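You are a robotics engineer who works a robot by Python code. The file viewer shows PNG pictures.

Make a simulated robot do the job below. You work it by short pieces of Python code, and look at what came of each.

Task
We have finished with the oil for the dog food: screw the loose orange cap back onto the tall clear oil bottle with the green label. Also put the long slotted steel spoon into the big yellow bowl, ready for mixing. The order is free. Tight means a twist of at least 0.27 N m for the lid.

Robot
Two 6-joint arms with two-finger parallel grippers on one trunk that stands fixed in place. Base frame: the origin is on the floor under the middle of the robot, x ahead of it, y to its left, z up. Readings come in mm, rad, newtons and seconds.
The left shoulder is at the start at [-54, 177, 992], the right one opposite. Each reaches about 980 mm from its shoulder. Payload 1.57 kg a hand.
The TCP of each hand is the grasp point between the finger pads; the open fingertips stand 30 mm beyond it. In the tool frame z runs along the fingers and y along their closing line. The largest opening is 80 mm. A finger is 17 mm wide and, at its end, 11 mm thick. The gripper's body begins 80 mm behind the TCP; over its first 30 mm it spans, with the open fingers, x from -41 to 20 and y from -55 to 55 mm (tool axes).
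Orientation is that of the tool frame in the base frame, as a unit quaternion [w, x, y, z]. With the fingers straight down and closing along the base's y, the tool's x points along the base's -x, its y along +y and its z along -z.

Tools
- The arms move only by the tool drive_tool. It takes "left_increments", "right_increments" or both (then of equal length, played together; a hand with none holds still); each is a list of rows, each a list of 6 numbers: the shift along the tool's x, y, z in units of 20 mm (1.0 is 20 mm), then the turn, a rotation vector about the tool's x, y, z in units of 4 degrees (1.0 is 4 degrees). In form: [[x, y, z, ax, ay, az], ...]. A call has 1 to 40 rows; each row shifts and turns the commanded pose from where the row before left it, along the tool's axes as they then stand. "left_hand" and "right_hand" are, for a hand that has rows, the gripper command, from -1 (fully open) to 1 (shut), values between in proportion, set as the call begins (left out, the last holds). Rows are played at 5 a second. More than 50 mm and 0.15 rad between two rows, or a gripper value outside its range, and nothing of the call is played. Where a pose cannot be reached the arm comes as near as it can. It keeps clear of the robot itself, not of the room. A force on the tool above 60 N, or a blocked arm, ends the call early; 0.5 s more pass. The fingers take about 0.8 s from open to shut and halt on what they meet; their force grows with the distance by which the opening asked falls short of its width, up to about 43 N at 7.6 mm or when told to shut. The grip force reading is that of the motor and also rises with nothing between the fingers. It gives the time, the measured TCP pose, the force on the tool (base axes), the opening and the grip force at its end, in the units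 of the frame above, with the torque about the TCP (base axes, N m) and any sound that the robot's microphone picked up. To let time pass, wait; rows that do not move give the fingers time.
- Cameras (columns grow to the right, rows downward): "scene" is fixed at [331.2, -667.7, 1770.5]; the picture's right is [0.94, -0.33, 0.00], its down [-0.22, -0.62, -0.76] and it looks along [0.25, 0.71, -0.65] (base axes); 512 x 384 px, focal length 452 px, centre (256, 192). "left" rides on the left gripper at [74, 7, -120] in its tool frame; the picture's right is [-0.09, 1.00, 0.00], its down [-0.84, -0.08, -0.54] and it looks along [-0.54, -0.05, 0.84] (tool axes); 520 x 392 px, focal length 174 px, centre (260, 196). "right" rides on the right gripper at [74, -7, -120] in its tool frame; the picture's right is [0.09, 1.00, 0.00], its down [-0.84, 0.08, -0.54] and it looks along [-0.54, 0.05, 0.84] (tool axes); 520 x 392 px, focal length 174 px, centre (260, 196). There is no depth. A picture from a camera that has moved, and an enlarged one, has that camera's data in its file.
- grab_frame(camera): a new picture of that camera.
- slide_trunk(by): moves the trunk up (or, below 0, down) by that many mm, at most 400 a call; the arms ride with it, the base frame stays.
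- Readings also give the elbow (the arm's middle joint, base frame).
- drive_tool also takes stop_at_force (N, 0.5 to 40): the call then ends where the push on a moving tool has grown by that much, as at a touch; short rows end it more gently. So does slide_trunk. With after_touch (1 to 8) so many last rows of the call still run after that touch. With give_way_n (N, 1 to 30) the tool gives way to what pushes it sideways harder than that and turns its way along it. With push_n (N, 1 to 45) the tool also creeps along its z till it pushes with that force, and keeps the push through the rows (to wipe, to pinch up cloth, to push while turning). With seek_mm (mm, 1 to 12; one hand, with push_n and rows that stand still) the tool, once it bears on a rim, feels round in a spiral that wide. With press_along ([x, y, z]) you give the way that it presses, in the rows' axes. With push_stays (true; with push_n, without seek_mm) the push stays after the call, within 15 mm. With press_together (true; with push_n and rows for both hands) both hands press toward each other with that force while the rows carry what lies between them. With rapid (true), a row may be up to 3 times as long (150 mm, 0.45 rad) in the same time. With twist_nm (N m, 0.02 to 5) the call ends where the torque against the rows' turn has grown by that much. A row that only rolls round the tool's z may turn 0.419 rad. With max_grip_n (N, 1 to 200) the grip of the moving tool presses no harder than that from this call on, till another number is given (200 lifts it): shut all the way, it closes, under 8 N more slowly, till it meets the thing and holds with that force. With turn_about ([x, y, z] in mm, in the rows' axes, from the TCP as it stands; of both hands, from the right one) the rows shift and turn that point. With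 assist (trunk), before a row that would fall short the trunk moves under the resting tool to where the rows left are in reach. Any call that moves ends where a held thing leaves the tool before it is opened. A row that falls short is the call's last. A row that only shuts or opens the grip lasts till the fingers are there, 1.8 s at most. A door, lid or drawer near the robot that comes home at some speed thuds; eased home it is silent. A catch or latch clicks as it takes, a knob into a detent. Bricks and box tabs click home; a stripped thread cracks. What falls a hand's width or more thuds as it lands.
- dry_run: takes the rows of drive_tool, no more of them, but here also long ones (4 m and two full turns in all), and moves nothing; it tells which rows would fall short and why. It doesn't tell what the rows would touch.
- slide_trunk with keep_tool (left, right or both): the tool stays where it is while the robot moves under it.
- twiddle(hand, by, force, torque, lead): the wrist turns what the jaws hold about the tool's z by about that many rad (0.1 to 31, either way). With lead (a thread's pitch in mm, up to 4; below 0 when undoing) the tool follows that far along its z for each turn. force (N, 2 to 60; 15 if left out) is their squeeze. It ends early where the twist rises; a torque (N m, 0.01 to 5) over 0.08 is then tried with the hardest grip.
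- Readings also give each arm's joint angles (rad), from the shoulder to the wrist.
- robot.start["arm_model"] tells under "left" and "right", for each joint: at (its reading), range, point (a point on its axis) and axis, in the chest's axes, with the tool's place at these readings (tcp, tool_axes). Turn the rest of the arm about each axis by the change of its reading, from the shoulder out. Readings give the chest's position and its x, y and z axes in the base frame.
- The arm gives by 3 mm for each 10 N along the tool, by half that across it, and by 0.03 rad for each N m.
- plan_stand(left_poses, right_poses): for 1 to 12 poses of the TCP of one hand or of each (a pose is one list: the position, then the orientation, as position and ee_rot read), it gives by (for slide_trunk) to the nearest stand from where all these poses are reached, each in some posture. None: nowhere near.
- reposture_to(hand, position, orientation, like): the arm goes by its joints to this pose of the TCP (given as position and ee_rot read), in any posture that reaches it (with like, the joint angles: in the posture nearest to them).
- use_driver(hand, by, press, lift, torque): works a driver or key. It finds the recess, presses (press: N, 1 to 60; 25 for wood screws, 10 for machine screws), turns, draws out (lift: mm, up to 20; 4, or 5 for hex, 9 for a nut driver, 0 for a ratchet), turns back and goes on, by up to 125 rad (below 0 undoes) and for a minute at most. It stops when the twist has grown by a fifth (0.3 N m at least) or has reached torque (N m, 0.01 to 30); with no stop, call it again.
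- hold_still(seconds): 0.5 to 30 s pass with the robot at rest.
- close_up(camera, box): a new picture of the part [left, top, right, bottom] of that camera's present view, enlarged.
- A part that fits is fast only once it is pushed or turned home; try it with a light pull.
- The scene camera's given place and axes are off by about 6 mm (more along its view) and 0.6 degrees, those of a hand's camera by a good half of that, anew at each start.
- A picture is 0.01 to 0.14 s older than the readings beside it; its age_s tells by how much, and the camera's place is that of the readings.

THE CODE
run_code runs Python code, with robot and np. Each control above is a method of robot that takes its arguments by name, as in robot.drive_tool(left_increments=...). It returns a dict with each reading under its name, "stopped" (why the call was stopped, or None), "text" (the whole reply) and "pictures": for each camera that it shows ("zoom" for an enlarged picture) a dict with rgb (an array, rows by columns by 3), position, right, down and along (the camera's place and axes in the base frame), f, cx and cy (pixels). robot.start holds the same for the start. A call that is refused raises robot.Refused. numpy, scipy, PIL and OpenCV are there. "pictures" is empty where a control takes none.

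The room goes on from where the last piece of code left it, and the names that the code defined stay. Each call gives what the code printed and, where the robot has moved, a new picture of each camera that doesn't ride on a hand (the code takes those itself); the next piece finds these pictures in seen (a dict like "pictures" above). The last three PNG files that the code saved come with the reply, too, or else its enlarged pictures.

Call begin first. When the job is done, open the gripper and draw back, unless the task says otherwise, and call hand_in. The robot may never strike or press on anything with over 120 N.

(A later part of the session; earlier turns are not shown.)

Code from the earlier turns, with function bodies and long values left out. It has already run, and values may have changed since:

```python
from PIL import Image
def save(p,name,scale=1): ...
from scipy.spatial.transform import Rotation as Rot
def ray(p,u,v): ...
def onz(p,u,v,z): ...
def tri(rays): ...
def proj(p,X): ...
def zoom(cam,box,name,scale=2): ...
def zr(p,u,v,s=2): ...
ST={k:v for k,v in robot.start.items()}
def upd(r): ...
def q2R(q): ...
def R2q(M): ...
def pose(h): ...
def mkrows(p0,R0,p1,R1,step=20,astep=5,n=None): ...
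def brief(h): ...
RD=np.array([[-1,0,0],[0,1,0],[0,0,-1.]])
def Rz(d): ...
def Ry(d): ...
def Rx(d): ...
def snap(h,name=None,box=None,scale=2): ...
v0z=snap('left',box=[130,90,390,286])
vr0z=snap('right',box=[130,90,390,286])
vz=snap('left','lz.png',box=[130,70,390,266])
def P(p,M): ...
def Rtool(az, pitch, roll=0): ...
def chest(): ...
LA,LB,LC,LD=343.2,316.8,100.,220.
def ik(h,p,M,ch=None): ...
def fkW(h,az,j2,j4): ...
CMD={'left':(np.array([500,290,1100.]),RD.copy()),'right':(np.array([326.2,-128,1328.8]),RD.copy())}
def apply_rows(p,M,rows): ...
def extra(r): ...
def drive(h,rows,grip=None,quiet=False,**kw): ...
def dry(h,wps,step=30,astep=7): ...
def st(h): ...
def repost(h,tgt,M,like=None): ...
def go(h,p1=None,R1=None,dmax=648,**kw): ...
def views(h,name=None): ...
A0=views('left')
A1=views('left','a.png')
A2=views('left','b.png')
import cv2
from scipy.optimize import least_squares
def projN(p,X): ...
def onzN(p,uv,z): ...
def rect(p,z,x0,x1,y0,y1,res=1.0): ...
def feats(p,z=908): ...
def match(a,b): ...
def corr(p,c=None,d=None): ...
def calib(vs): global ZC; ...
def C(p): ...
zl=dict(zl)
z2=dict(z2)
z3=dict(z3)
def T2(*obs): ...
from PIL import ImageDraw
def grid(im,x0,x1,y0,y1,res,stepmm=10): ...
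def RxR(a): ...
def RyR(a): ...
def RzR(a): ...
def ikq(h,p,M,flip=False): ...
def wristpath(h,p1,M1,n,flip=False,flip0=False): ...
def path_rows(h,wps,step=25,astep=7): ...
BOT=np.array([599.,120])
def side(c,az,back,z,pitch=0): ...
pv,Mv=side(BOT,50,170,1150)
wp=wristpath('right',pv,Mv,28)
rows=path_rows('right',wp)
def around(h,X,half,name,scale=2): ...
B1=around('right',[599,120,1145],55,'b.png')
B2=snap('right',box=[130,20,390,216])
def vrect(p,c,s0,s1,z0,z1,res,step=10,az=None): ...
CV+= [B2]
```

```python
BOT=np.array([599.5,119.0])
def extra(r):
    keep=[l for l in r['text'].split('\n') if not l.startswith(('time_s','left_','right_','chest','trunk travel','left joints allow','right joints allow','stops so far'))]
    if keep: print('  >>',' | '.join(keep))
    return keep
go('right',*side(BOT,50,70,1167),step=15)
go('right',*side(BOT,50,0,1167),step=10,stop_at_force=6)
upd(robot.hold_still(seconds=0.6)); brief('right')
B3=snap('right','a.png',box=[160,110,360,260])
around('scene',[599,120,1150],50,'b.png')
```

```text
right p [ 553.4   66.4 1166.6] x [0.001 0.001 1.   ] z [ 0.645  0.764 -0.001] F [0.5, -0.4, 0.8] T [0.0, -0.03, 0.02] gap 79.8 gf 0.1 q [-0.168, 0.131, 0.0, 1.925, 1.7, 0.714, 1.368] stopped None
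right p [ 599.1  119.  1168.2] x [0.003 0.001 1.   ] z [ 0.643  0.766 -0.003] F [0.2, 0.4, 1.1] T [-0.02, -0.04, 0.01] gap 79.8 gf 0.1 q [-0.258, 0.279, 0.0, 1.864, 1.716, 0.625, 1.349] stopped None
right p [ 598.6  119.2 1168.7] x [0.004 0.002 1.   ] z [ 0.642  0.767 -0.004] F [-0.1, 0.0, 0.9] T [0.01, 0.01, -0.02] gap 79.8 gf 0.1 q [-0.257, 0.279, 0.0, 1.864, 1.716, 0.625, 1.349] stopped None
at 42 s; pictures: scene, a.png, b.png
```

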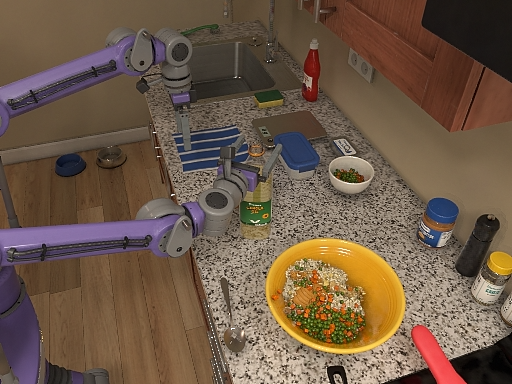

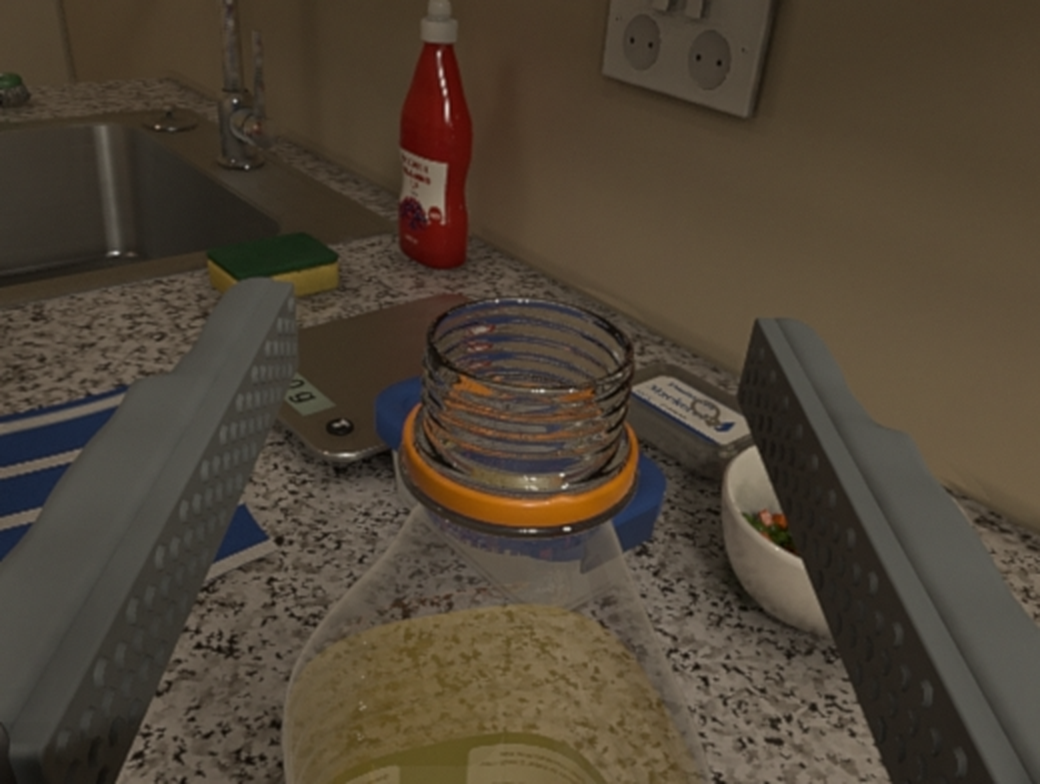

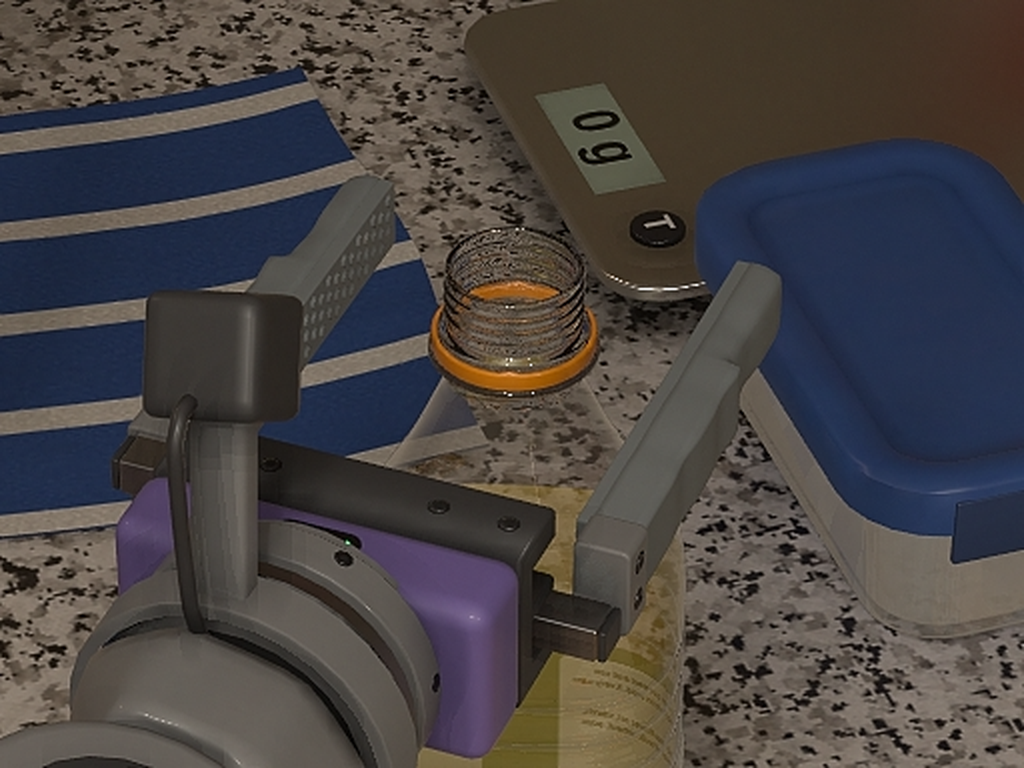

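```python
Z6=[0,0,0,0,0,0]
def g2c(gap): return float(np.clip(1-gap/40.,-1,1))
drive('right',[Z6]*3,grip=g2c(46))
drive('right',[Z6]*8,grip=1,max_grip_n=6)
drive('right',[Z6]*5,grip=1,max_grip_n=200)
p0,M0=CMD['right']; GRIPZ=pose('right')[0][2]; BOT_HOME=(pose('right')[0].copy(),pose('right')[1].copy())
go('right',p0+[0,0,16],step=4)
upd(robot.hold_still(seconds=0.8)); brief('right')
B4=snap('right','a.png')
around('scene',[599,120,1030],90,'b.png')
```

```text
right p [ 598.5  119.2 1168.7] x [0.004 0.002 1.   ] z [ 0.645  0.764 -0.004] F [0.0, 0.6, 0.0] T [0.02, -0.01, -0.04] gap 46.1 gf 0.1 q [-0.257, 0.279, 0.0, 1.864, 1.716, 0.625, 1.349] stopped None
right p [ 598.4  119.3 1168.7] x [0.003 0.001 1.   ] z [ 0.643  0.766 -0.003] F [-1.0, 0.5, 0.3] T [-0.03, 0.01, -0.02] gap 31.2 gf 4.6 q [-0.257, 0.279, 0.0, 1.866, 1.716, 0.625, 1.349] stopped None
right p [ 598.4  119.3 1168.7] x [0.005 0.004 1.   ] z [ 0.639  0.769 -0.006] F [-0.5, 0.3, 0.3] T [0.02, -0.04, 0.01] gap 29.7 gf 37.2 q [-0.257, 0.279, 0.0, 1.864, 1.716, 0.627, 1.349] stopped None
right p [ 600.9  119.5 1183.4] x [0.004 0.005 1.   ] z [ 0.643  0.766 -0.006] F [0.5, 0.4, -8.6] T [0.03, 0.02, 0.01] gap 29.7 gf 37.9 q [-0.26, 0.264, 0.0, 1.817, 1.716, 0.623, 1.347] stopped None
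right p [ 600.9  119.5 1183.2] x [0.003 0.001 1.   ] z [ 0.645  0.765 -0.003] F [0.2, 0.2, -8.5] T [0.05, 0.01, -0.03] gap 29.7 gf 37.1 q [-0.258, 0.264, 0.0, 1.817, 1.716, 0.623, 1.347] stopped None
at 49 s; pictures: scene, a.png, b.png
```

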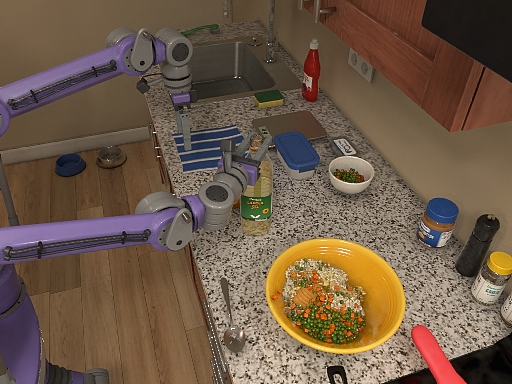

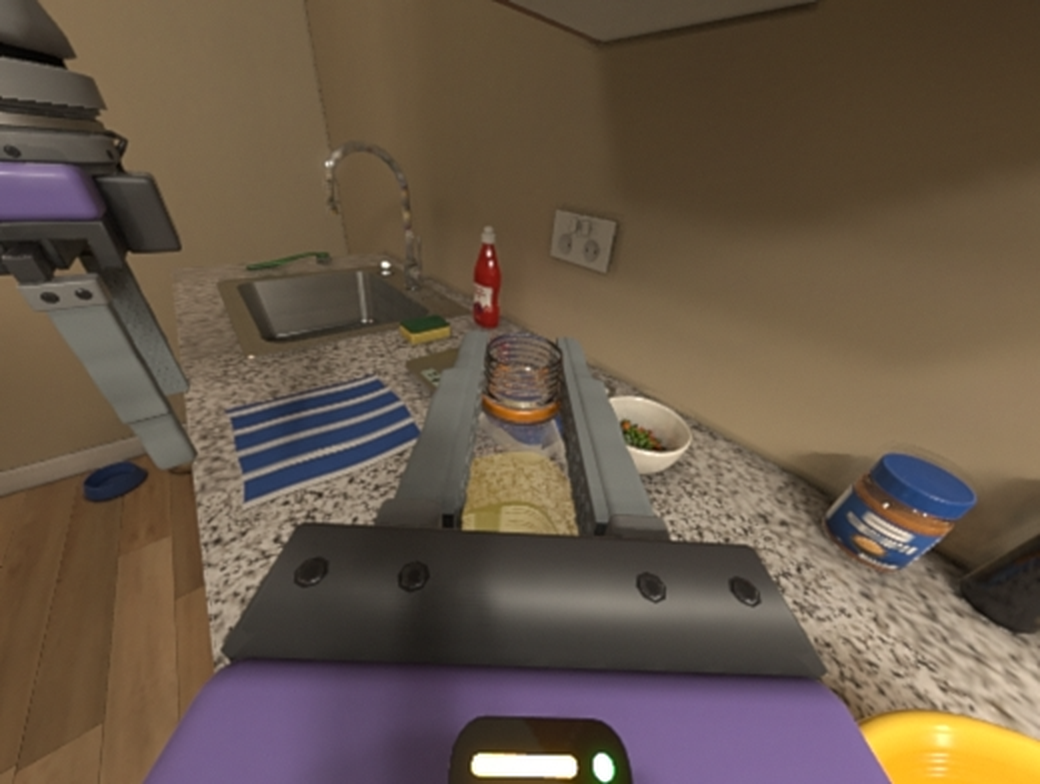

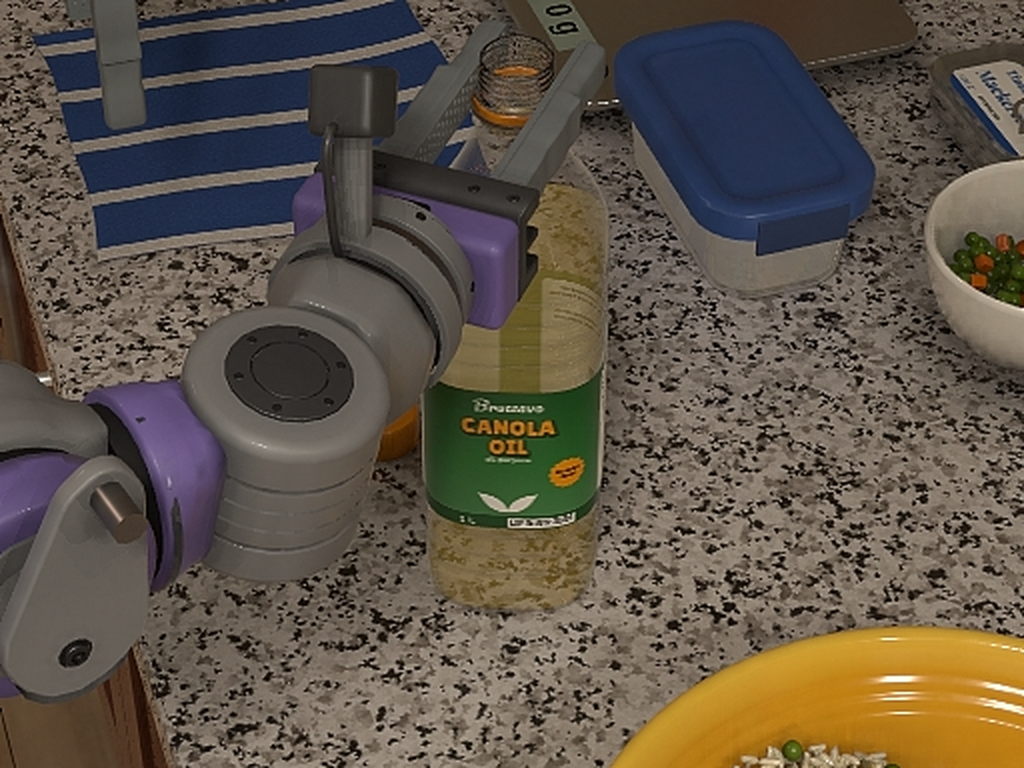

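```python
print('edge',onz(C(A2[1]),520/2,115/2,912),onz(C(A2[1]),100/2,165/2,912))
for z in (1200,1230): print(ik('left',[505,108,z],RD))
WORK=np.array([505.,108])
pw,Mw=side(WORK,50,0,1183)
dry('right',[(pw,Mw),(pw-[0,0,45],Mw)])
r=go('right',pw,Mw,step=6)
upd(robot.hold_still(seconds=0.8)); brief('right')
r=go('right',pw-[0,0,22],Mw,step=1.5,stop_at_force=6)
upd(robot.hold_still(seconds=0.8)); brief('right')
```

```text
edge [428.96383964 124.91801792 912.        ] [431.99704733 -83.05856479 912.        ]
{'D': 634, 'az': np.float64(-0.136), 'j2': np.float64(0.409), 'j4': np.float64(0.967), 'j5': np.float64(-0.019), 'j6': np.float64(1.434), 'elbow': array([ 126.,  157., 1291.]), 'W': array([ 505.,  108., 1420.])}
{'D': 655, 'az': np.float64(-0.138), 'j2': np.float64(0.531), 'j4': np.float64(0.765), 'j5': np.float64(-0.019), 'j6': np.float64(1.434), 'elbow': array([ 160.,  152., 1267.]), 'W': array([ 505.,  108., 1450.])}
    [ 505.  108. 1183.] {'D': 386.0, 'az': 0.295, 'j2': 0.008, 'j4': 1.901, 'j5': -1.731, 'j6': 0.588, 'elbow': array([-1.000e+00, -1.770e+02,  1.337e+03]), 'W': array([ 364.,  -61., 1183.])}
    [ 505.  108. 1138.] {'D': 365.0, 'az': 0.291, 'j2': 0.08, 'j4': 2.05, 'j5': -1.73, 'j6': 0.593, 'elbow': array([  22., -170., 1333.]), 'W': array([ 364.,  -61., 1138.])}
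6 every row is in reach
right p [ 504.4  106.6 1182.7] x [0.005 0.002 1.   ] z [ 0.643  0.766 -0.005] F [0.1, 0.1, -7.9] T [0.02, -0.02, 0.0] gap 29.7 gf 37.4 q [-0.291, 0.007, 0.0, 1.902, 1.721, 0.592, 1.342] stopped None
right p [ 504.7  108.3 1182.4] x [0.002 0.002 1.   ] z [ 0.644  0.765 -0.003] F [-0.2, -0.4, -8.9] T [0.0, -0.03, 0.0] gap 29.7 gf 37.4 q [-0.291, 0.007, 0.0, 1.902, 1.723, 0.59, 1.34] stopped None
  >> stopped in row 13 (right hand): the force on the tool changed by as much as was asked; the commanded pose now lies on the row's line, as far along as the tool got
right p [ 505.2  109.4 1168.5] x [0.002 0.002 1.   ] z [ 0.642  0.767 -0.003] F [0.7, -0.5, -4.7] T [-0.01, -0.03, -0.01] gap 30.1 gf 38.4 q [-0.293, 0.03, 0.0, 1.951, 1.723, 0.59, 1.339] stopped stopped in row 13 (right hand): the force on the tool changed by as much as was asked; the commanded pose now lies on the row's line, as far along as the tool got
right p [ 505.3  109.4 1168.5] x [0.005 0.004 1.   ] z [ 0.644  0.765 -0.006] F [0.1, -0.7, -5.6] T [0.03, 0.01, 0.01] gap 30.1 gf 38.5 q [-0.293, 0.03, 0.0, 1.951, 1.723, 0.59, 1.34] stopped None
at 57 s; pictures: scene
```

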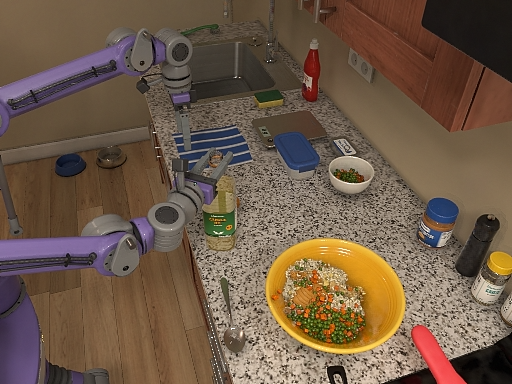

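```python
def drive(h,rows,grip=None,quiet=False,**kw):
    a={h+'_increments':rows}
    if grip is not None:a[h+'_hand']=grip
    r=upd(robot.drive_tool(**a,**kw))
    pc,Mc=apply_rows(*CMD[h],rows)
    ex=extra(r); r['cut']=False
    if r['stopped'] and "lies on the row's line" in r['text']:
        d=pc-CMD[h][0]; L_=np.linalg.norm(d); pm,Mm=pose(h)
        rot=np.linalg.norm(Rot.from_matrix(CMD[h][1].T@Mc).as_rotvec())
        if L_>1e-6 and rot<1e-3: CMD[h]=(CMD[h][0]+d/L_*((pm-CMD[h][0])@d/L_),Mc)
        else: CMD[h]=(pm,Mm)
        r['cut']=True
    elif r['stopped'] or 'out of reach' in r['text'] or kw.get('push_n') or kw.get('give_way_n') or kw.get('turn_about'):
        CMD[h]=pose(h); r['cut']=True
    else:
        CMD[h]=(pc,Mc)
    e=pose(h)[0]-CMD[h][0]
    if not quiet or r['cut']: brief(h)
    if np.linalg.norm(e)>2.5: print('   measured - cmd',e.round(1))
    return r
def brief(h):
    p,M=pose(h)
    print(h,'p',p,'x',M[:,0].round(3),'z',M[:,2].round(3),'F',ST[h+'_contact_force'],'T',ST[h+'_ft_torque'],'gap',ST[h+'_finger_gap'],'gf',ST[h+'_grip_force'],'q',ST[h+'_joint angles'])
CMD['right']=(np.array([505,108,1168.5]),Mw)
go('right',[505,108,1167.3],Mw,n=2)
drive('right',[Z6]*4,grip=g2c(40))
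drive('right',[Z6]*4,grip=-1)
N0=snap('right','a.png',box=[160,110,360,260])
go('right',[505,108,1141],Mw,step=5,stop_at_force=5)
upd(robot.hold_still(seconds=0.6)); brief('right')
N1=snap('right','b.png',box=[160,90,360,240])
```

```text
right p [ 505.3  109.4 1168.5] x [0.001 0.002 1.   ] z [ 0.641  0.767 -0.002] F [-0.2, 0.0, -6.1] T [-0.01, 0.04, 0.03] gap 30.1 gf 38.5 q [-0.293, 0.03, 0.0, 1.951, 1.723, 0.59, 1.34]
right p [ 504.2  110.  1166.5] x [0.002 0.002 1.   ] z [ 0.644  0.765 -0.003] F [-0.3, 0.0, -0.3] T [0.01, 0.03, 0.02] gap 40.0 gf 0.1 q [-0.293, 0.031, 0.0, 1.955, 1.723, 0.59, 1.34]
right p [ 504.2  110.  1166.4] x [0.003 0.003 1.   ] z [ 0.641  0.767 -0.004] F [0.2, -0.4, 0.0] T [0.0, 0.0, -0.02] gap 80.3 gf 0.0 q [-0.293, 0.031, 0.0, 1.955, 1.723, 0.59, 1.34]
right p [ 504.8  107.6 1140.8] x [0.003 0.003 1.   ] z [ 0.641  0.767 -0.004] F [0.3, 0.0, -0.5] T [-0.01, -0.01, -0.01] gap 80.3 gf 0.2 q [-0.288, 0.075, 0.0, 2.044, 1.723, 0.595, 1.34]
right p [ 504.8  107.6 1140.9] x [0.003 0.001 1.   ] z [ 0.643  0.766 -0.003] F [-0.1, 0.7, -0.2] T [0.02, 0.03, -0.04] gap 80.3 gf 0.1 q [-0.288, 0.075, 0.0, 2.042, 1.721, 0.595, 1.342]
at 63 s; pictures: scene, a.png, b.png
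```

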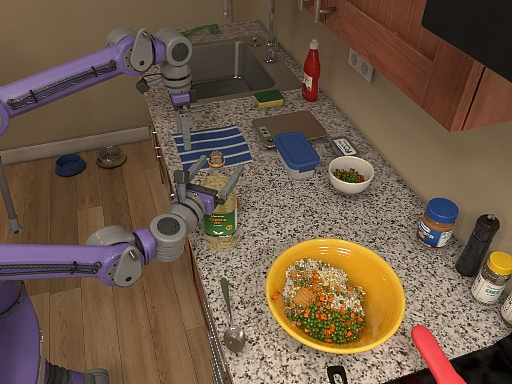

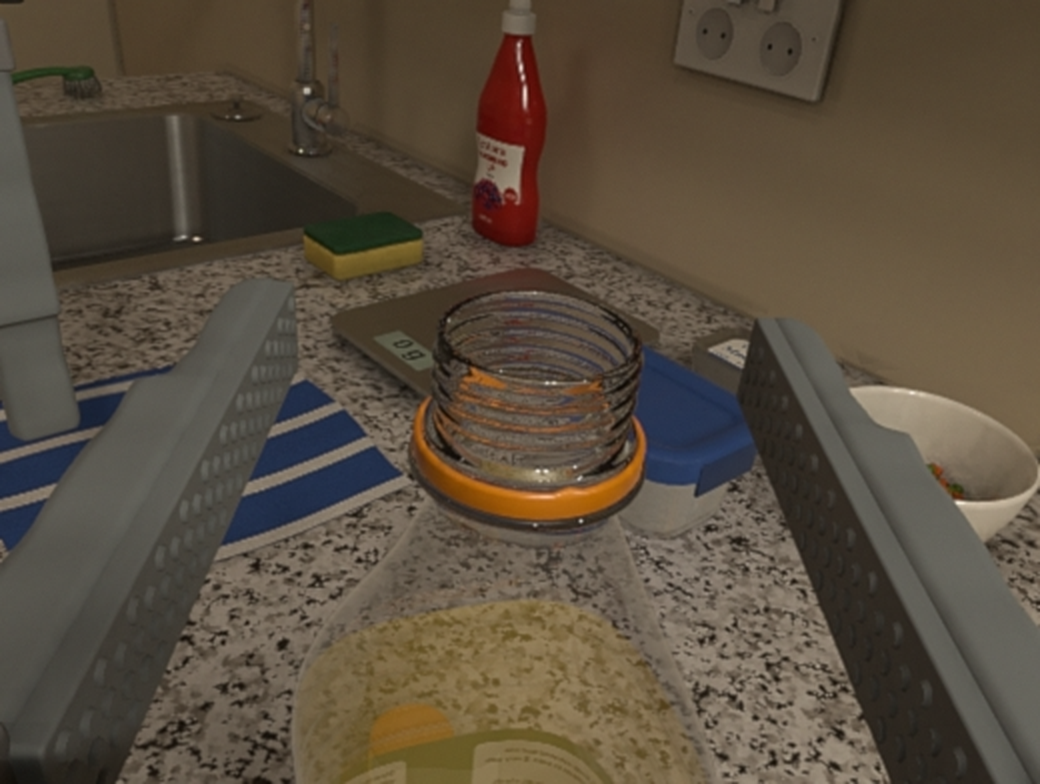

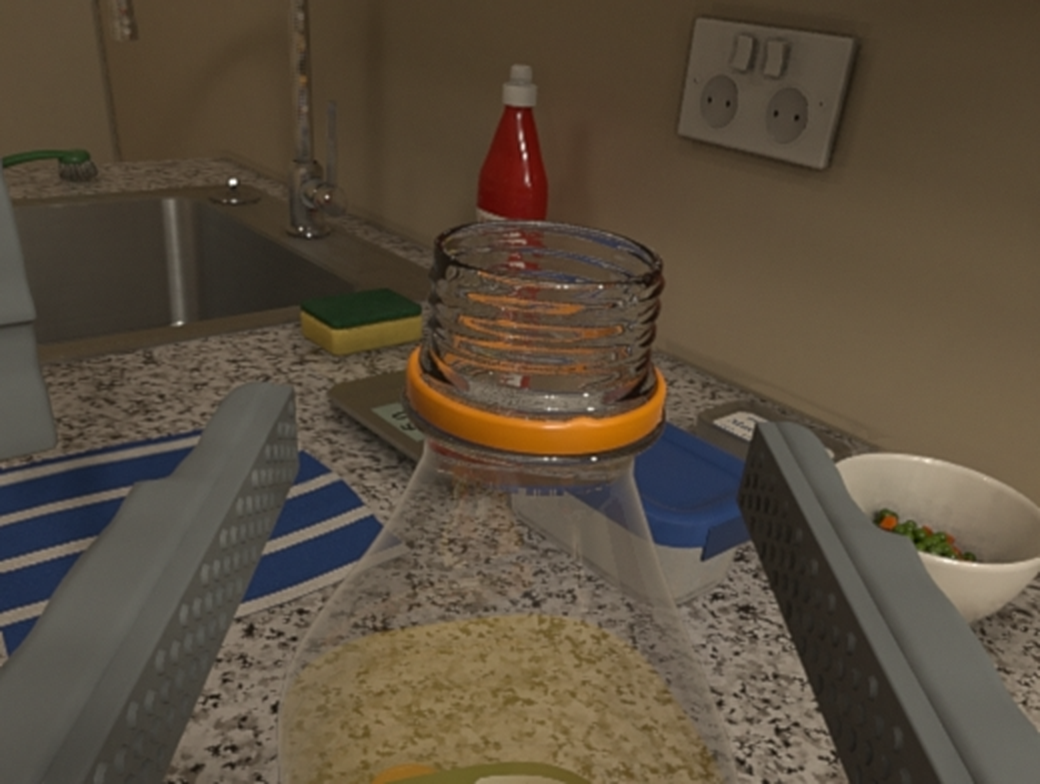

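```python
def orange(p):
    im=np.asarray(p['rgb']).astype(np.uint8); h=cv2.cvtColor(im,cv2.COLOR_RGB2HSV)
    return ((h[...,0]>=9)&(h[...,0]<=21)&(h[...,1]>185)&(h[...,2]>90)).astype(np.uint8)
for p,(u,v) in ((B3,(520,460)),(N0,(530,452)),(N1,(536,397))):
    X=onz(C(p),u/2,v/2,1164.7); print(X.round(1),'in tool',(p['R'].T@(X-p['tcp'])).round(1))
```

```text
[ 596.5  115.7 1164.7] in tool [-4.   0.7 -4. ]
[ 501.5  105.  1164.7] in tool [-1.7  1.1 -5.5]
[ 501.9  103.8 1164.7] in tool [23.8  0.2 -4.8]
at 63 s; pictures: none, as the robot has not moved
```

```python
drive('right',[Z6]*3,grip=g2c(66))
drive('right',[Z6]*8,grip=1,max_grip_n=6)
drive('right',[Z6]*5,grip=1,max_grip_n=20)
drive('right',[Z6]*5,grip=1,max_grip_n=200)
upd(robot.hold_still(seconds=1.5)); brief('right')
N2=snap('right','b.png',box=[160,90,360,240])
```

```text
right p [ 504.8  107.6 1140.9] x [0.002 0.002 1.   ] z [ 0.644  0.765 -0.003] F [-0.6, 0.5, -0.5] T [0.01, 0.0, -0.02] gap 65.9 gf 0.0 q [-0.288, 0.075, 0.0, 2.042, 1.721, 0.595, 1.342]
right p [ 504.6  107.8 1141. ] x [0.002 0.002 1.   ] z [ 0.644  0.765 -0.003] F [-0.2, 0.6, 0.9] T [0.04, -0.03, 0.02] gap 48.4 gf 6.2 q [-0.288, 0.075, 0.0, 2.042, 1.721, 0.595, 1.342]
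right p [ 504.6  107.8 1141.1] x [0.004 0.002 1.   ] z [ 0.64   0.768 -0.004] F [0.0, -0.1, 0.3] T [0.03, 0.02, 0.01] gap 47.4 gf 19.0 q [-0.288, 0.075, 0.0, 2.042, 1.721, 0.595, 1.342]
right p [ 504.5  107.8 1141.1] x [0.003 0.003 1.   ] z [ 0.641  0.767 -0.004] F [0.8, 0.1, 4.3] T [-0.03, 0.04, -0.01] gap 46.2 gf 42.8 q [-0.288, 0.075, 0.0, 2.042, 1.721, 0.595, 1.34]
right p [ 504.5  107.8 1141.1] x [0.003 0.003 1.   ] z [ 0.641  0.767 -0.004] F [0.2, 0.3, 3.8] T [-0.04, 0.01, 0.05] gap 46.2 gf 42.5 q [-0.288, 0.075, 0.0, 2.042, 1.721, 0.595, 1.34]
at 71 s; pictures: scene, b.png
```

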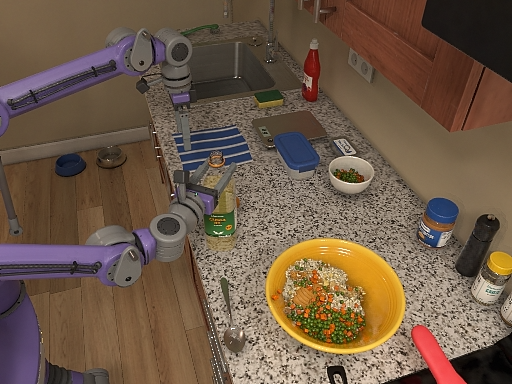

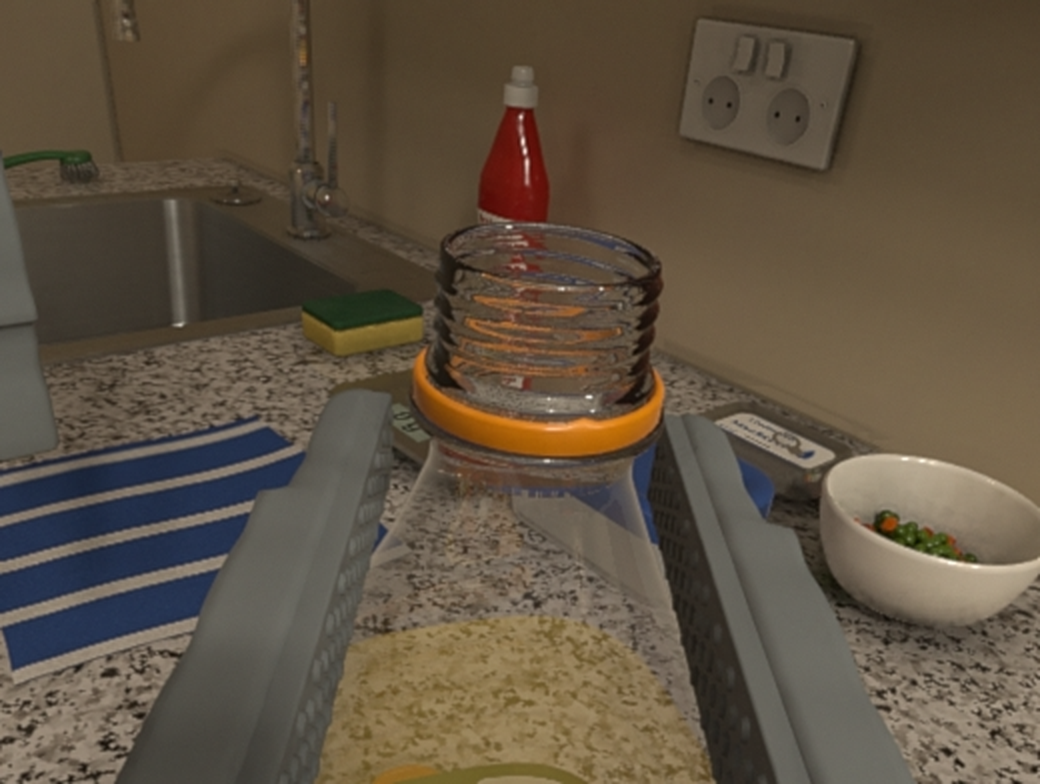

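```python
def ringbox(p):
    m=orange(p); n,lab,stt,cen=cv2.connectedComponentsWithStats(m); i=1+np.argmax(stt[1:,4]); return stt[i]
print(ringbox(N1),ringbox(N2))
drive('right',[Z6]*5,grip=1,max_grip_n=22)
upd(robot.hold_still(seconds=1.0)); brief('right')
N3=snap('right','a.png',box=[160,90,360,240]); print(ringbox(N3))
SN=around('scene',[505,108,1070],75,'b.png')
```

```text
[ 204  177  128   51 2053] [ 206  178  125   51 1952]
right p [ 504.5  107.8 1141.2] x [0.005 0.004 1.   ] z [ 0.642  0.767 -0.006] F [0.7, -1.0, 4.7] T [-0.03, 0.03, 0.0] gap 47.0 gf 24.4 q [-0.288, 0.077, 0.0, 2.042, 1.721, 0.597, 1.34]
right p [ 504.5  107.8 1141.3] x [0.005 0.004 1.   ] z [ 0.642  0.767 -0.006] F [1.3, 0.0, 6.0] T [0.02, -0.01, 0.0] gap 47.0 gf 24.3 q [-0.288, 0.077, 0.0, 2.042, 1.721, 0.597, 1.34]
[ 206  178  126   51 1958]
at 73 s; pictures: scene, a.png, b.png
```

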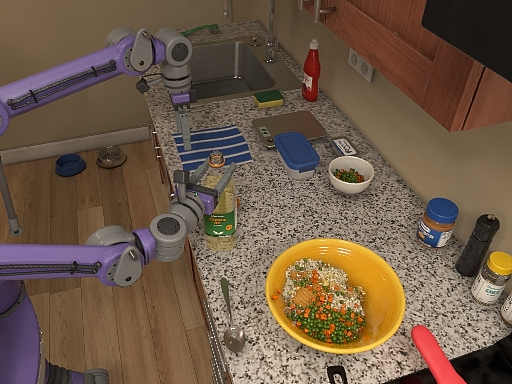

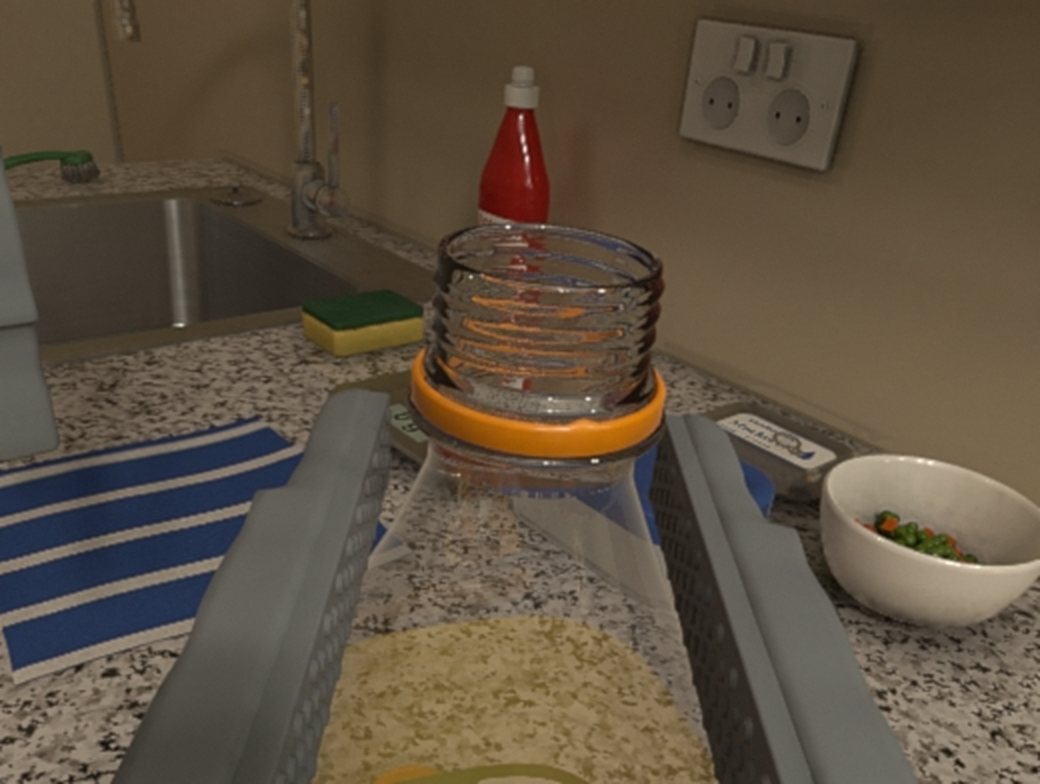

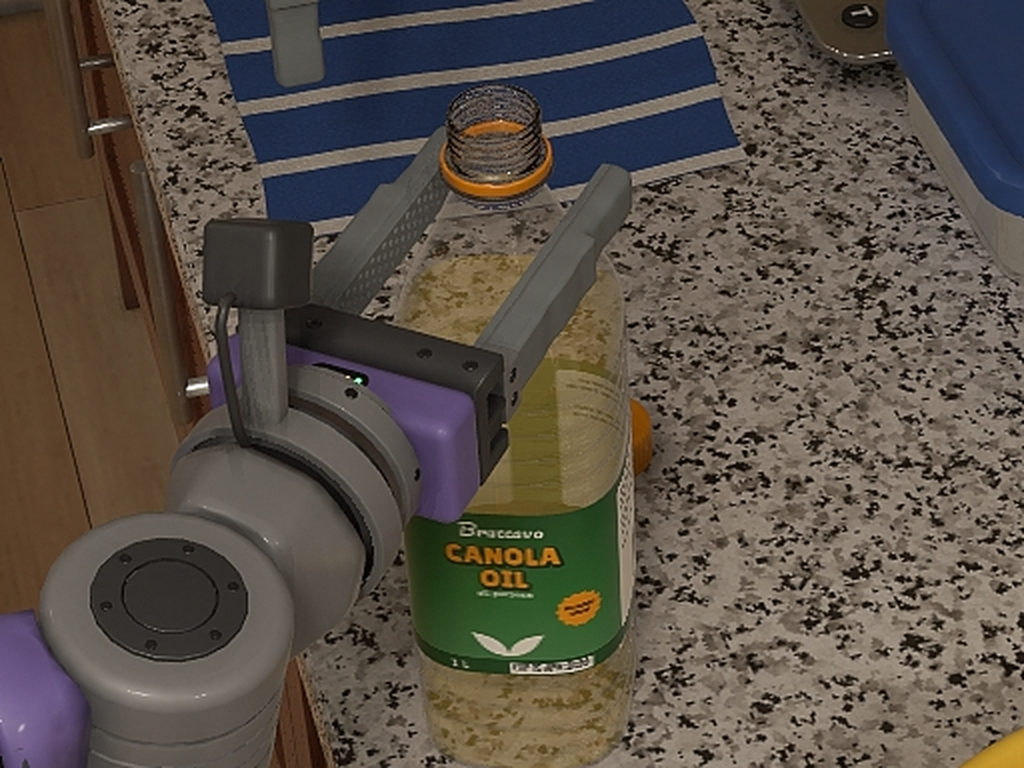

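```python
dry('left',[([569,260,1100],RD),([569,231,1010],RD),([569,231,945],RD)])
go('left',[569,270,1100],RD,step=15)
go('left',[569,240,1020],RD,step=10,grip=g2c(60)); brief('right')
D1=views('left','a.png')
around('scene',[540,190,1080],110,'b.png')
snap('right','c.png')
```

```text
[ 569  260 1100] {'D': 625.0, 'az': 0.147, 'j2': 0.555, 'j4': 1.208, 'j5': 0.02, 'j6': 1.435, 'elbow': array([ 165.,  202., 1262.]), 'W': array([ 569.,  260., 1320.])}
    [ 569  231 1010] {'D': 579.0, 'az': 0.095, 'j2': 0.516, 'j4': 1.519, 'j5': 0.013, 'j6': 1.434, 'elbow': array([ 156.,  191., 1270.]), 'W': array([ 569.,  231., 1230.])}
    [569 231 945] {'D': 554.0, 'az': 0.094, 'j2': 0.554, 'j4': 1.702, 'j5': 0.013, 'j6': 1.434, 'elbow': array([ 166.,  192., 1262.]), 'W': array([ 569.,  231., 1165.])}
11 every row is in reach
left p [ 567.8  269.3 1103.1] x [-1.     0.008 -0.004] z [ 0.004 -0.    -1.   ] F [0.0, 1.1, -1.2] T [-0.03, 0.03, 0.03] gap 80.0 gf 0.1 q [0.162, 0.557, 0.0, 1.204, 0.023, 1.433, -0.169]
   measured - cmd [-1.2 -0.7  3.1]
left p [ 569.   240.2 1021.6] x [-1.     0.008 -0.004] z [ 0.004 -0.    -1.   ] F [-0.3, -0.3, 0.1] T [-0.05, 0.0, 0.03] gap 60.1 gf 0.1 q [0.108, 0.513, 0.0, 1.489, 0.016, 1.431, -0.115]
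right p [ 504.5  107.8 1141.3] x [0.003 0.003 1.   ] z [ 0.641  0.767 -0.004] F [1.2, -0.5, 4.6] T [0.0, -0.02, 0.02] gap 46.7 gf 24.2 q [-0.288, 0.075, 0.0, 2.042, 1.721, 0.597, 1.34]
at 78 s; pictures: scene, a.png, b.png, c.png
```

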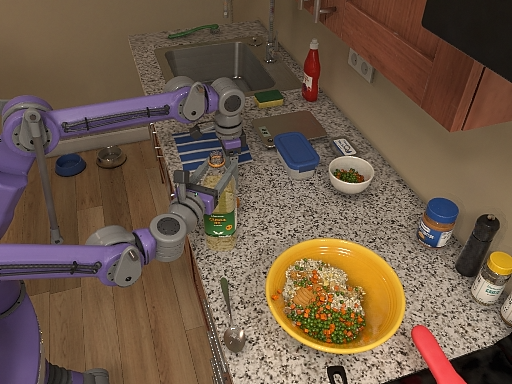

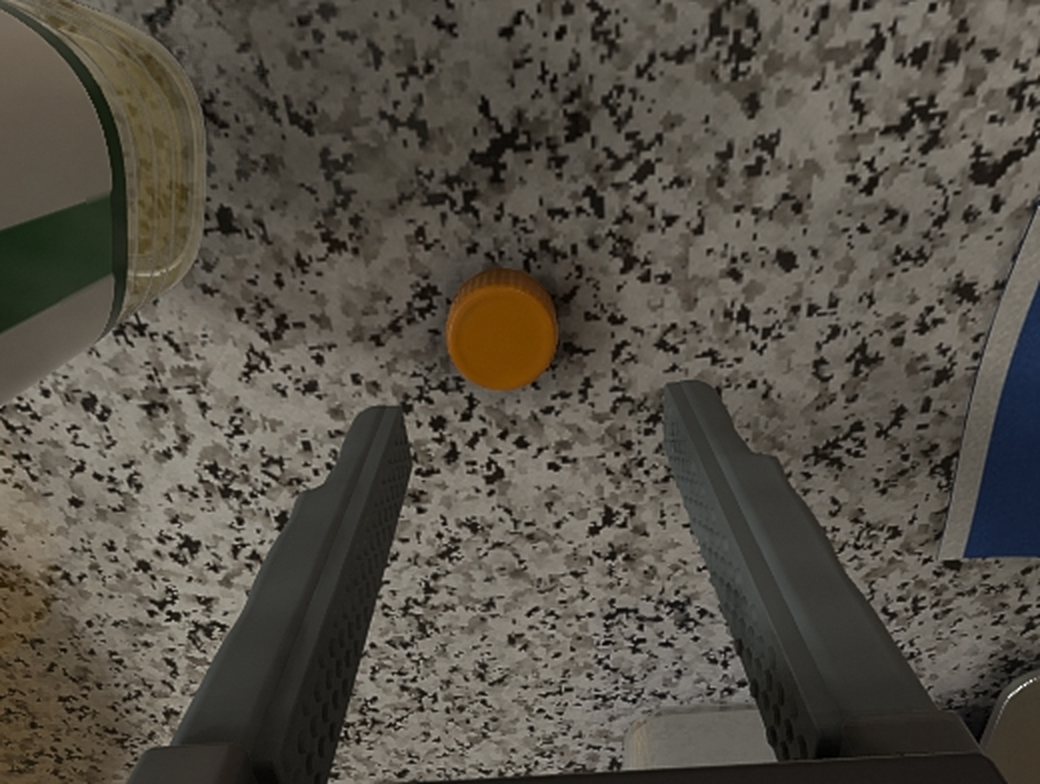

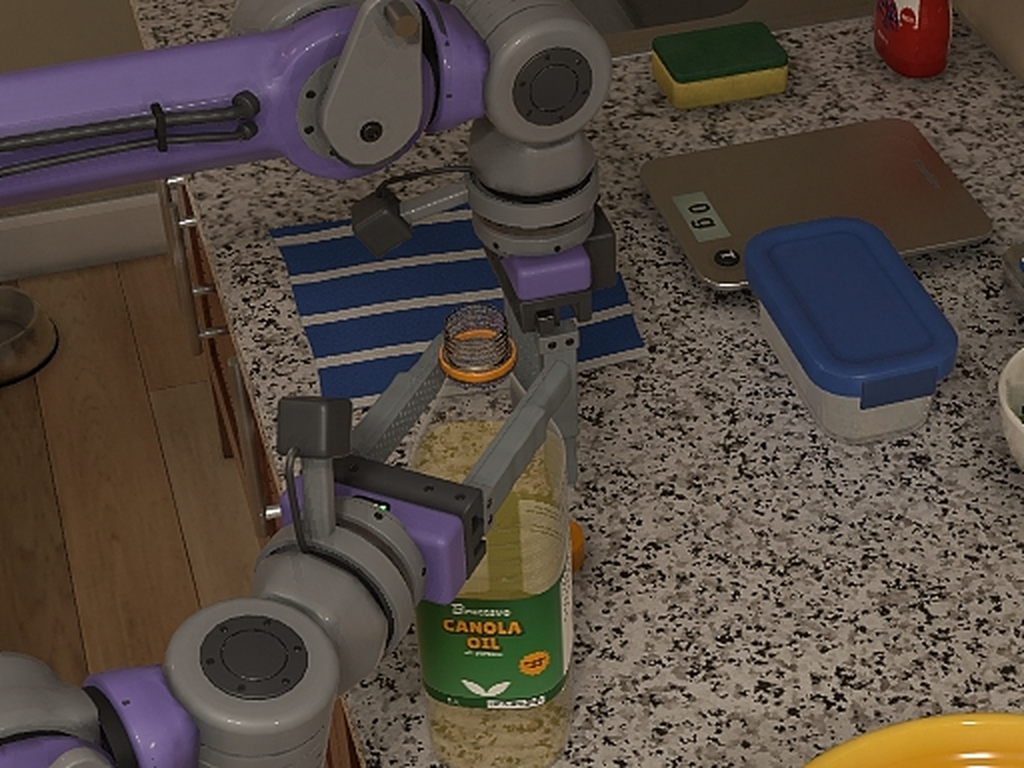

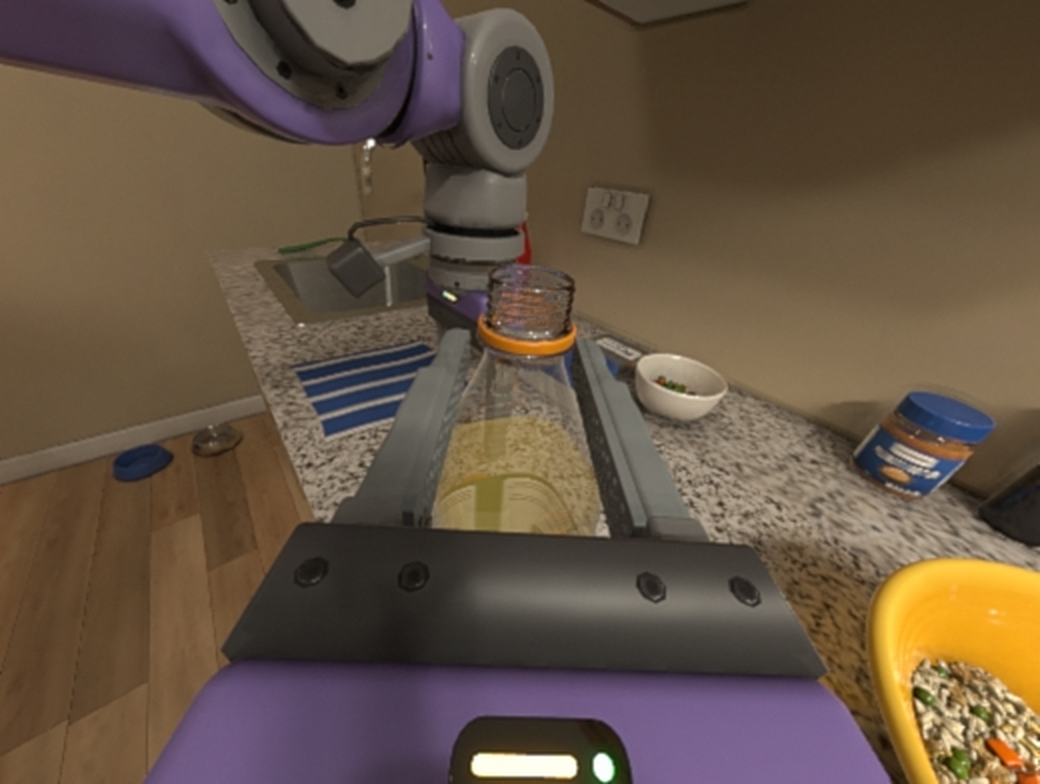

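```python
def outline(p,near=None,smin=150,vmin=45):
    im=np.asarray(p['rgb']).astype(np.uint8); im=cv2.resize(im,None,fx=3,fy=3,interpolation=cv2.INTER_CUBIC); h=cv2.cvtColor(im,cv2.COLOR_RGB2HSV)
    m=((h[...,0]>=7)&(h[...,0]<=22)&(h[...,1]>smin)&(h[...,2]>vmin)).astype(np.uint8)
    m=cv2.morphologyEx(m,cv2.MORPH_OPEN,np.ones((3,3),np.uint8))
    n,lab,stt,cen=cv2.connectedComponentsWithStats(m)
    if near is None: i=1+np.argmax(stt[1:,4])
    else:
        u=proj(C(p),near)*3; c=[(np.linalg.norm(cen[k]-u),k) for k in range(1,n) if stt[k,4]>300]; i=min(c)[1]
    ys,xs=np.nonzero(lab==i); return (cv2.convexHull(np.stack([xs,ys],1)).reshape(-1,2)+0.5)/3
TH=np.linspace(0,2*np.pi,90,endpoint=False); DIRS=np.stack([np.cos(TH[::3]),np.sin(TH[::3])],1)
def cylpts(c,r,z0,z1,ch=1.0):
    a=np.stack([np.cos(TH),np.sin(TH)],1)
    return np.concatenate([np.c_[c+a*r,np.full(len(a),z0)],np.c_[c+a*r,np.full(len(a),z1-ch)],np.c_[c+a*(r-ch),np.full(len(a),z1)]])
def fitcap(ps,x0,z0):
    obs=[(C(p),(outline(p,[x0[0],x0[1],z0+9])@DIRS.T).max(0)) for p in ps]
    def f(x):
        X=cylpts(x[:2],x[2],z0,x[3]); out=[]
        for q,sup in obs:
            uv,dep=projN(q,X); out.append(((uv@DIRS.T).max(0)-sup)*dep.mean()/q['f'])
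        return np.concatenate(out)
    s=least_squares(f,x0); print(s.x.round(1),'rms',np.sqrt(np.mean(s.fun**2)).round(2)); return s.x
CV+=[D1[1]]; calib(CV); zl['dv']=v0z['dv']
for ps in ([D1[1]],[A1[1]],[zl],[D1[1],A1[1],zl,A0[1]]): capfit=fitcap(ps,[569,230,18,930],ZC)
```

```text
pairs 48 [(0, 1, 120), (0, 2, 120), (0, 3, 120), (0, 4, 120), (0, 5, 120), (0, 6, 120), (0, 7, 120), (0, 8, 120), (0, 9, 17), (0, 10, 120), (1, 2, 120), (1, 3, 120), (1, 4, 120), (1, 5, 120), (1, 6, 120), (1, 7, 120), (1, 8, 120), (1, 10, 120), (2, 3, 120), (2, 4, 120), (2, 5, 120), (2, 6, 89), (2, 7, 120), (2, 8, 120), (2, 9, 15), (2, 10, 120), (3, 4, 120), (3, 5, 120), (3, 6, 88), (3, 7, 120), (3, 8, 120), (3, 10, 120), (4, 5, 120), (4, 6, 117), (4, 7, 120), (4, 8, 120), (4, 10, 120), (5, 6, 120), (5, 7, 120), (5, 8, 120), (5, 10, 120), (6, 7, 120), (6, 8, 120), (6, 9, 43), (6, 10, 47), (7, 8, 120), (7, 9, 18), (7, 10, 120)]
zc 911.6 +- 1.2 rms 0.21
left [-4.5   0.12 -0.81  0.25 -0.09 -0.24] +- [0.76 0.62 1.21 0.04 0.06 0.08]
right [ 0.5   0.08  3.38 -0.17 -0.32  0.46] +- [0.7  0.57 1.29 0.06 0.07 0.08]
scene [ 1.02  0.11 10.56 -0.31 -0.34 -0.64] +- [1.5  0.8  1.67 0.03 0.07 0.06]
dv [[-0.44 -0.21  0.28  0.04 -0.04  0.04]
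 [ 0.48 -0.34  0.26  0.02  0.02 -0.15]
 [-0.03  0.44  0.4  -0.07 -0.04  0.07]
 [ 0.89 -0.52  0.32  0.01  0.13 -0.04]
 [-0.83 -0.47 -0.44  0.04 -0.04  0.05]
 [-0.53  0.23 -0.88 -0.04 -0.05 -0.02]
 [-0.01  0.09  0.21 -0.01 -0.    0.02]
 [ 0.   -0.    0.    0.    0.    0.  ]
 [-0.    0.   -0.   -0.   -0.   -0.  ]
 [ 0.03 -0.08 -0.07 -0.   -0.02  0.01]
 [ 0.28  0.88  0.03  0.01  0.01  0.03]]
[569.9 229.7  17.9 928.2] rms 0.12
[570.5 229.8  18.1 928.3] rms 0.37
[570.2 229.7  18.  928.3] rms 0.25
[570.1 229.8  17.9 928.7] rms 0.37
at 78 s; pictures: none, as the robot has not moved
```

```python
def settle(h,p,M,tol=0.7,it=3,**kw):
    # bring the measured pose onto (p,M) by shifting the command
    for i in range(it):
        pm,Mm=pose(h); e=np.array(p,float)-pm; dR=M@Mm.T; ang=np.linalg.norm(Rot.from_matrix(dR).as_rotvec())
        if np.linalg.norm(e)<tol and ang<0.006: break
        go(h,CMD[h][0]+e,dR@CMD[h][1],n=2,quiet=True,**kw)
    brief(h)
go('left',[570,229.7,975],RD,step=8); brief('right')
settle('left',[570,229.7,975],RD)
D2=views('left','a.png'); fitcap([D2[1]],[569,230,18,930],ZC)
snap('right','c.png')
```

```text
left p [570.  230.2 975.8] x [-1.     0.008 -0.004] z [ 0.004 -0.    -1.   ] F [-0.1, 0.1, -0.5] T [-0.03, 0.04, 0.01] gap 60.1 gf 0.1 q [0.091, 0.532, 0.0, 1.616, 0.014, 1.431, -0.098]
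right p [ 504.5  107.8 1141.3] x [0.003 0.003 1.   ] z [ 0.641  0.767 -0.004] F [0.1, 0.8, 5.2] T [0.07, 0.01, -0.02] gap 46.7 gf 24.5 q [-0.288, 0.075, 0.0, 2.042, 1.721, 0.597, 1.34]
left p [568.6 232.  975.9] x [-1.     0.006 -0.006] z [ 0.006 -0.    -1.   ] F [0.5, 0.0, -0.4] T [0.02, 0.0, 0.0] gap 60.1 gf 0.1 q [0.094, 0.529, 0.0, 1.625, 0.014, 1.429, -0.101]
[568.4 228.7  17.6 928.8] rms 0.13
at 82 s; pictures: scene, a.png, c.png
```

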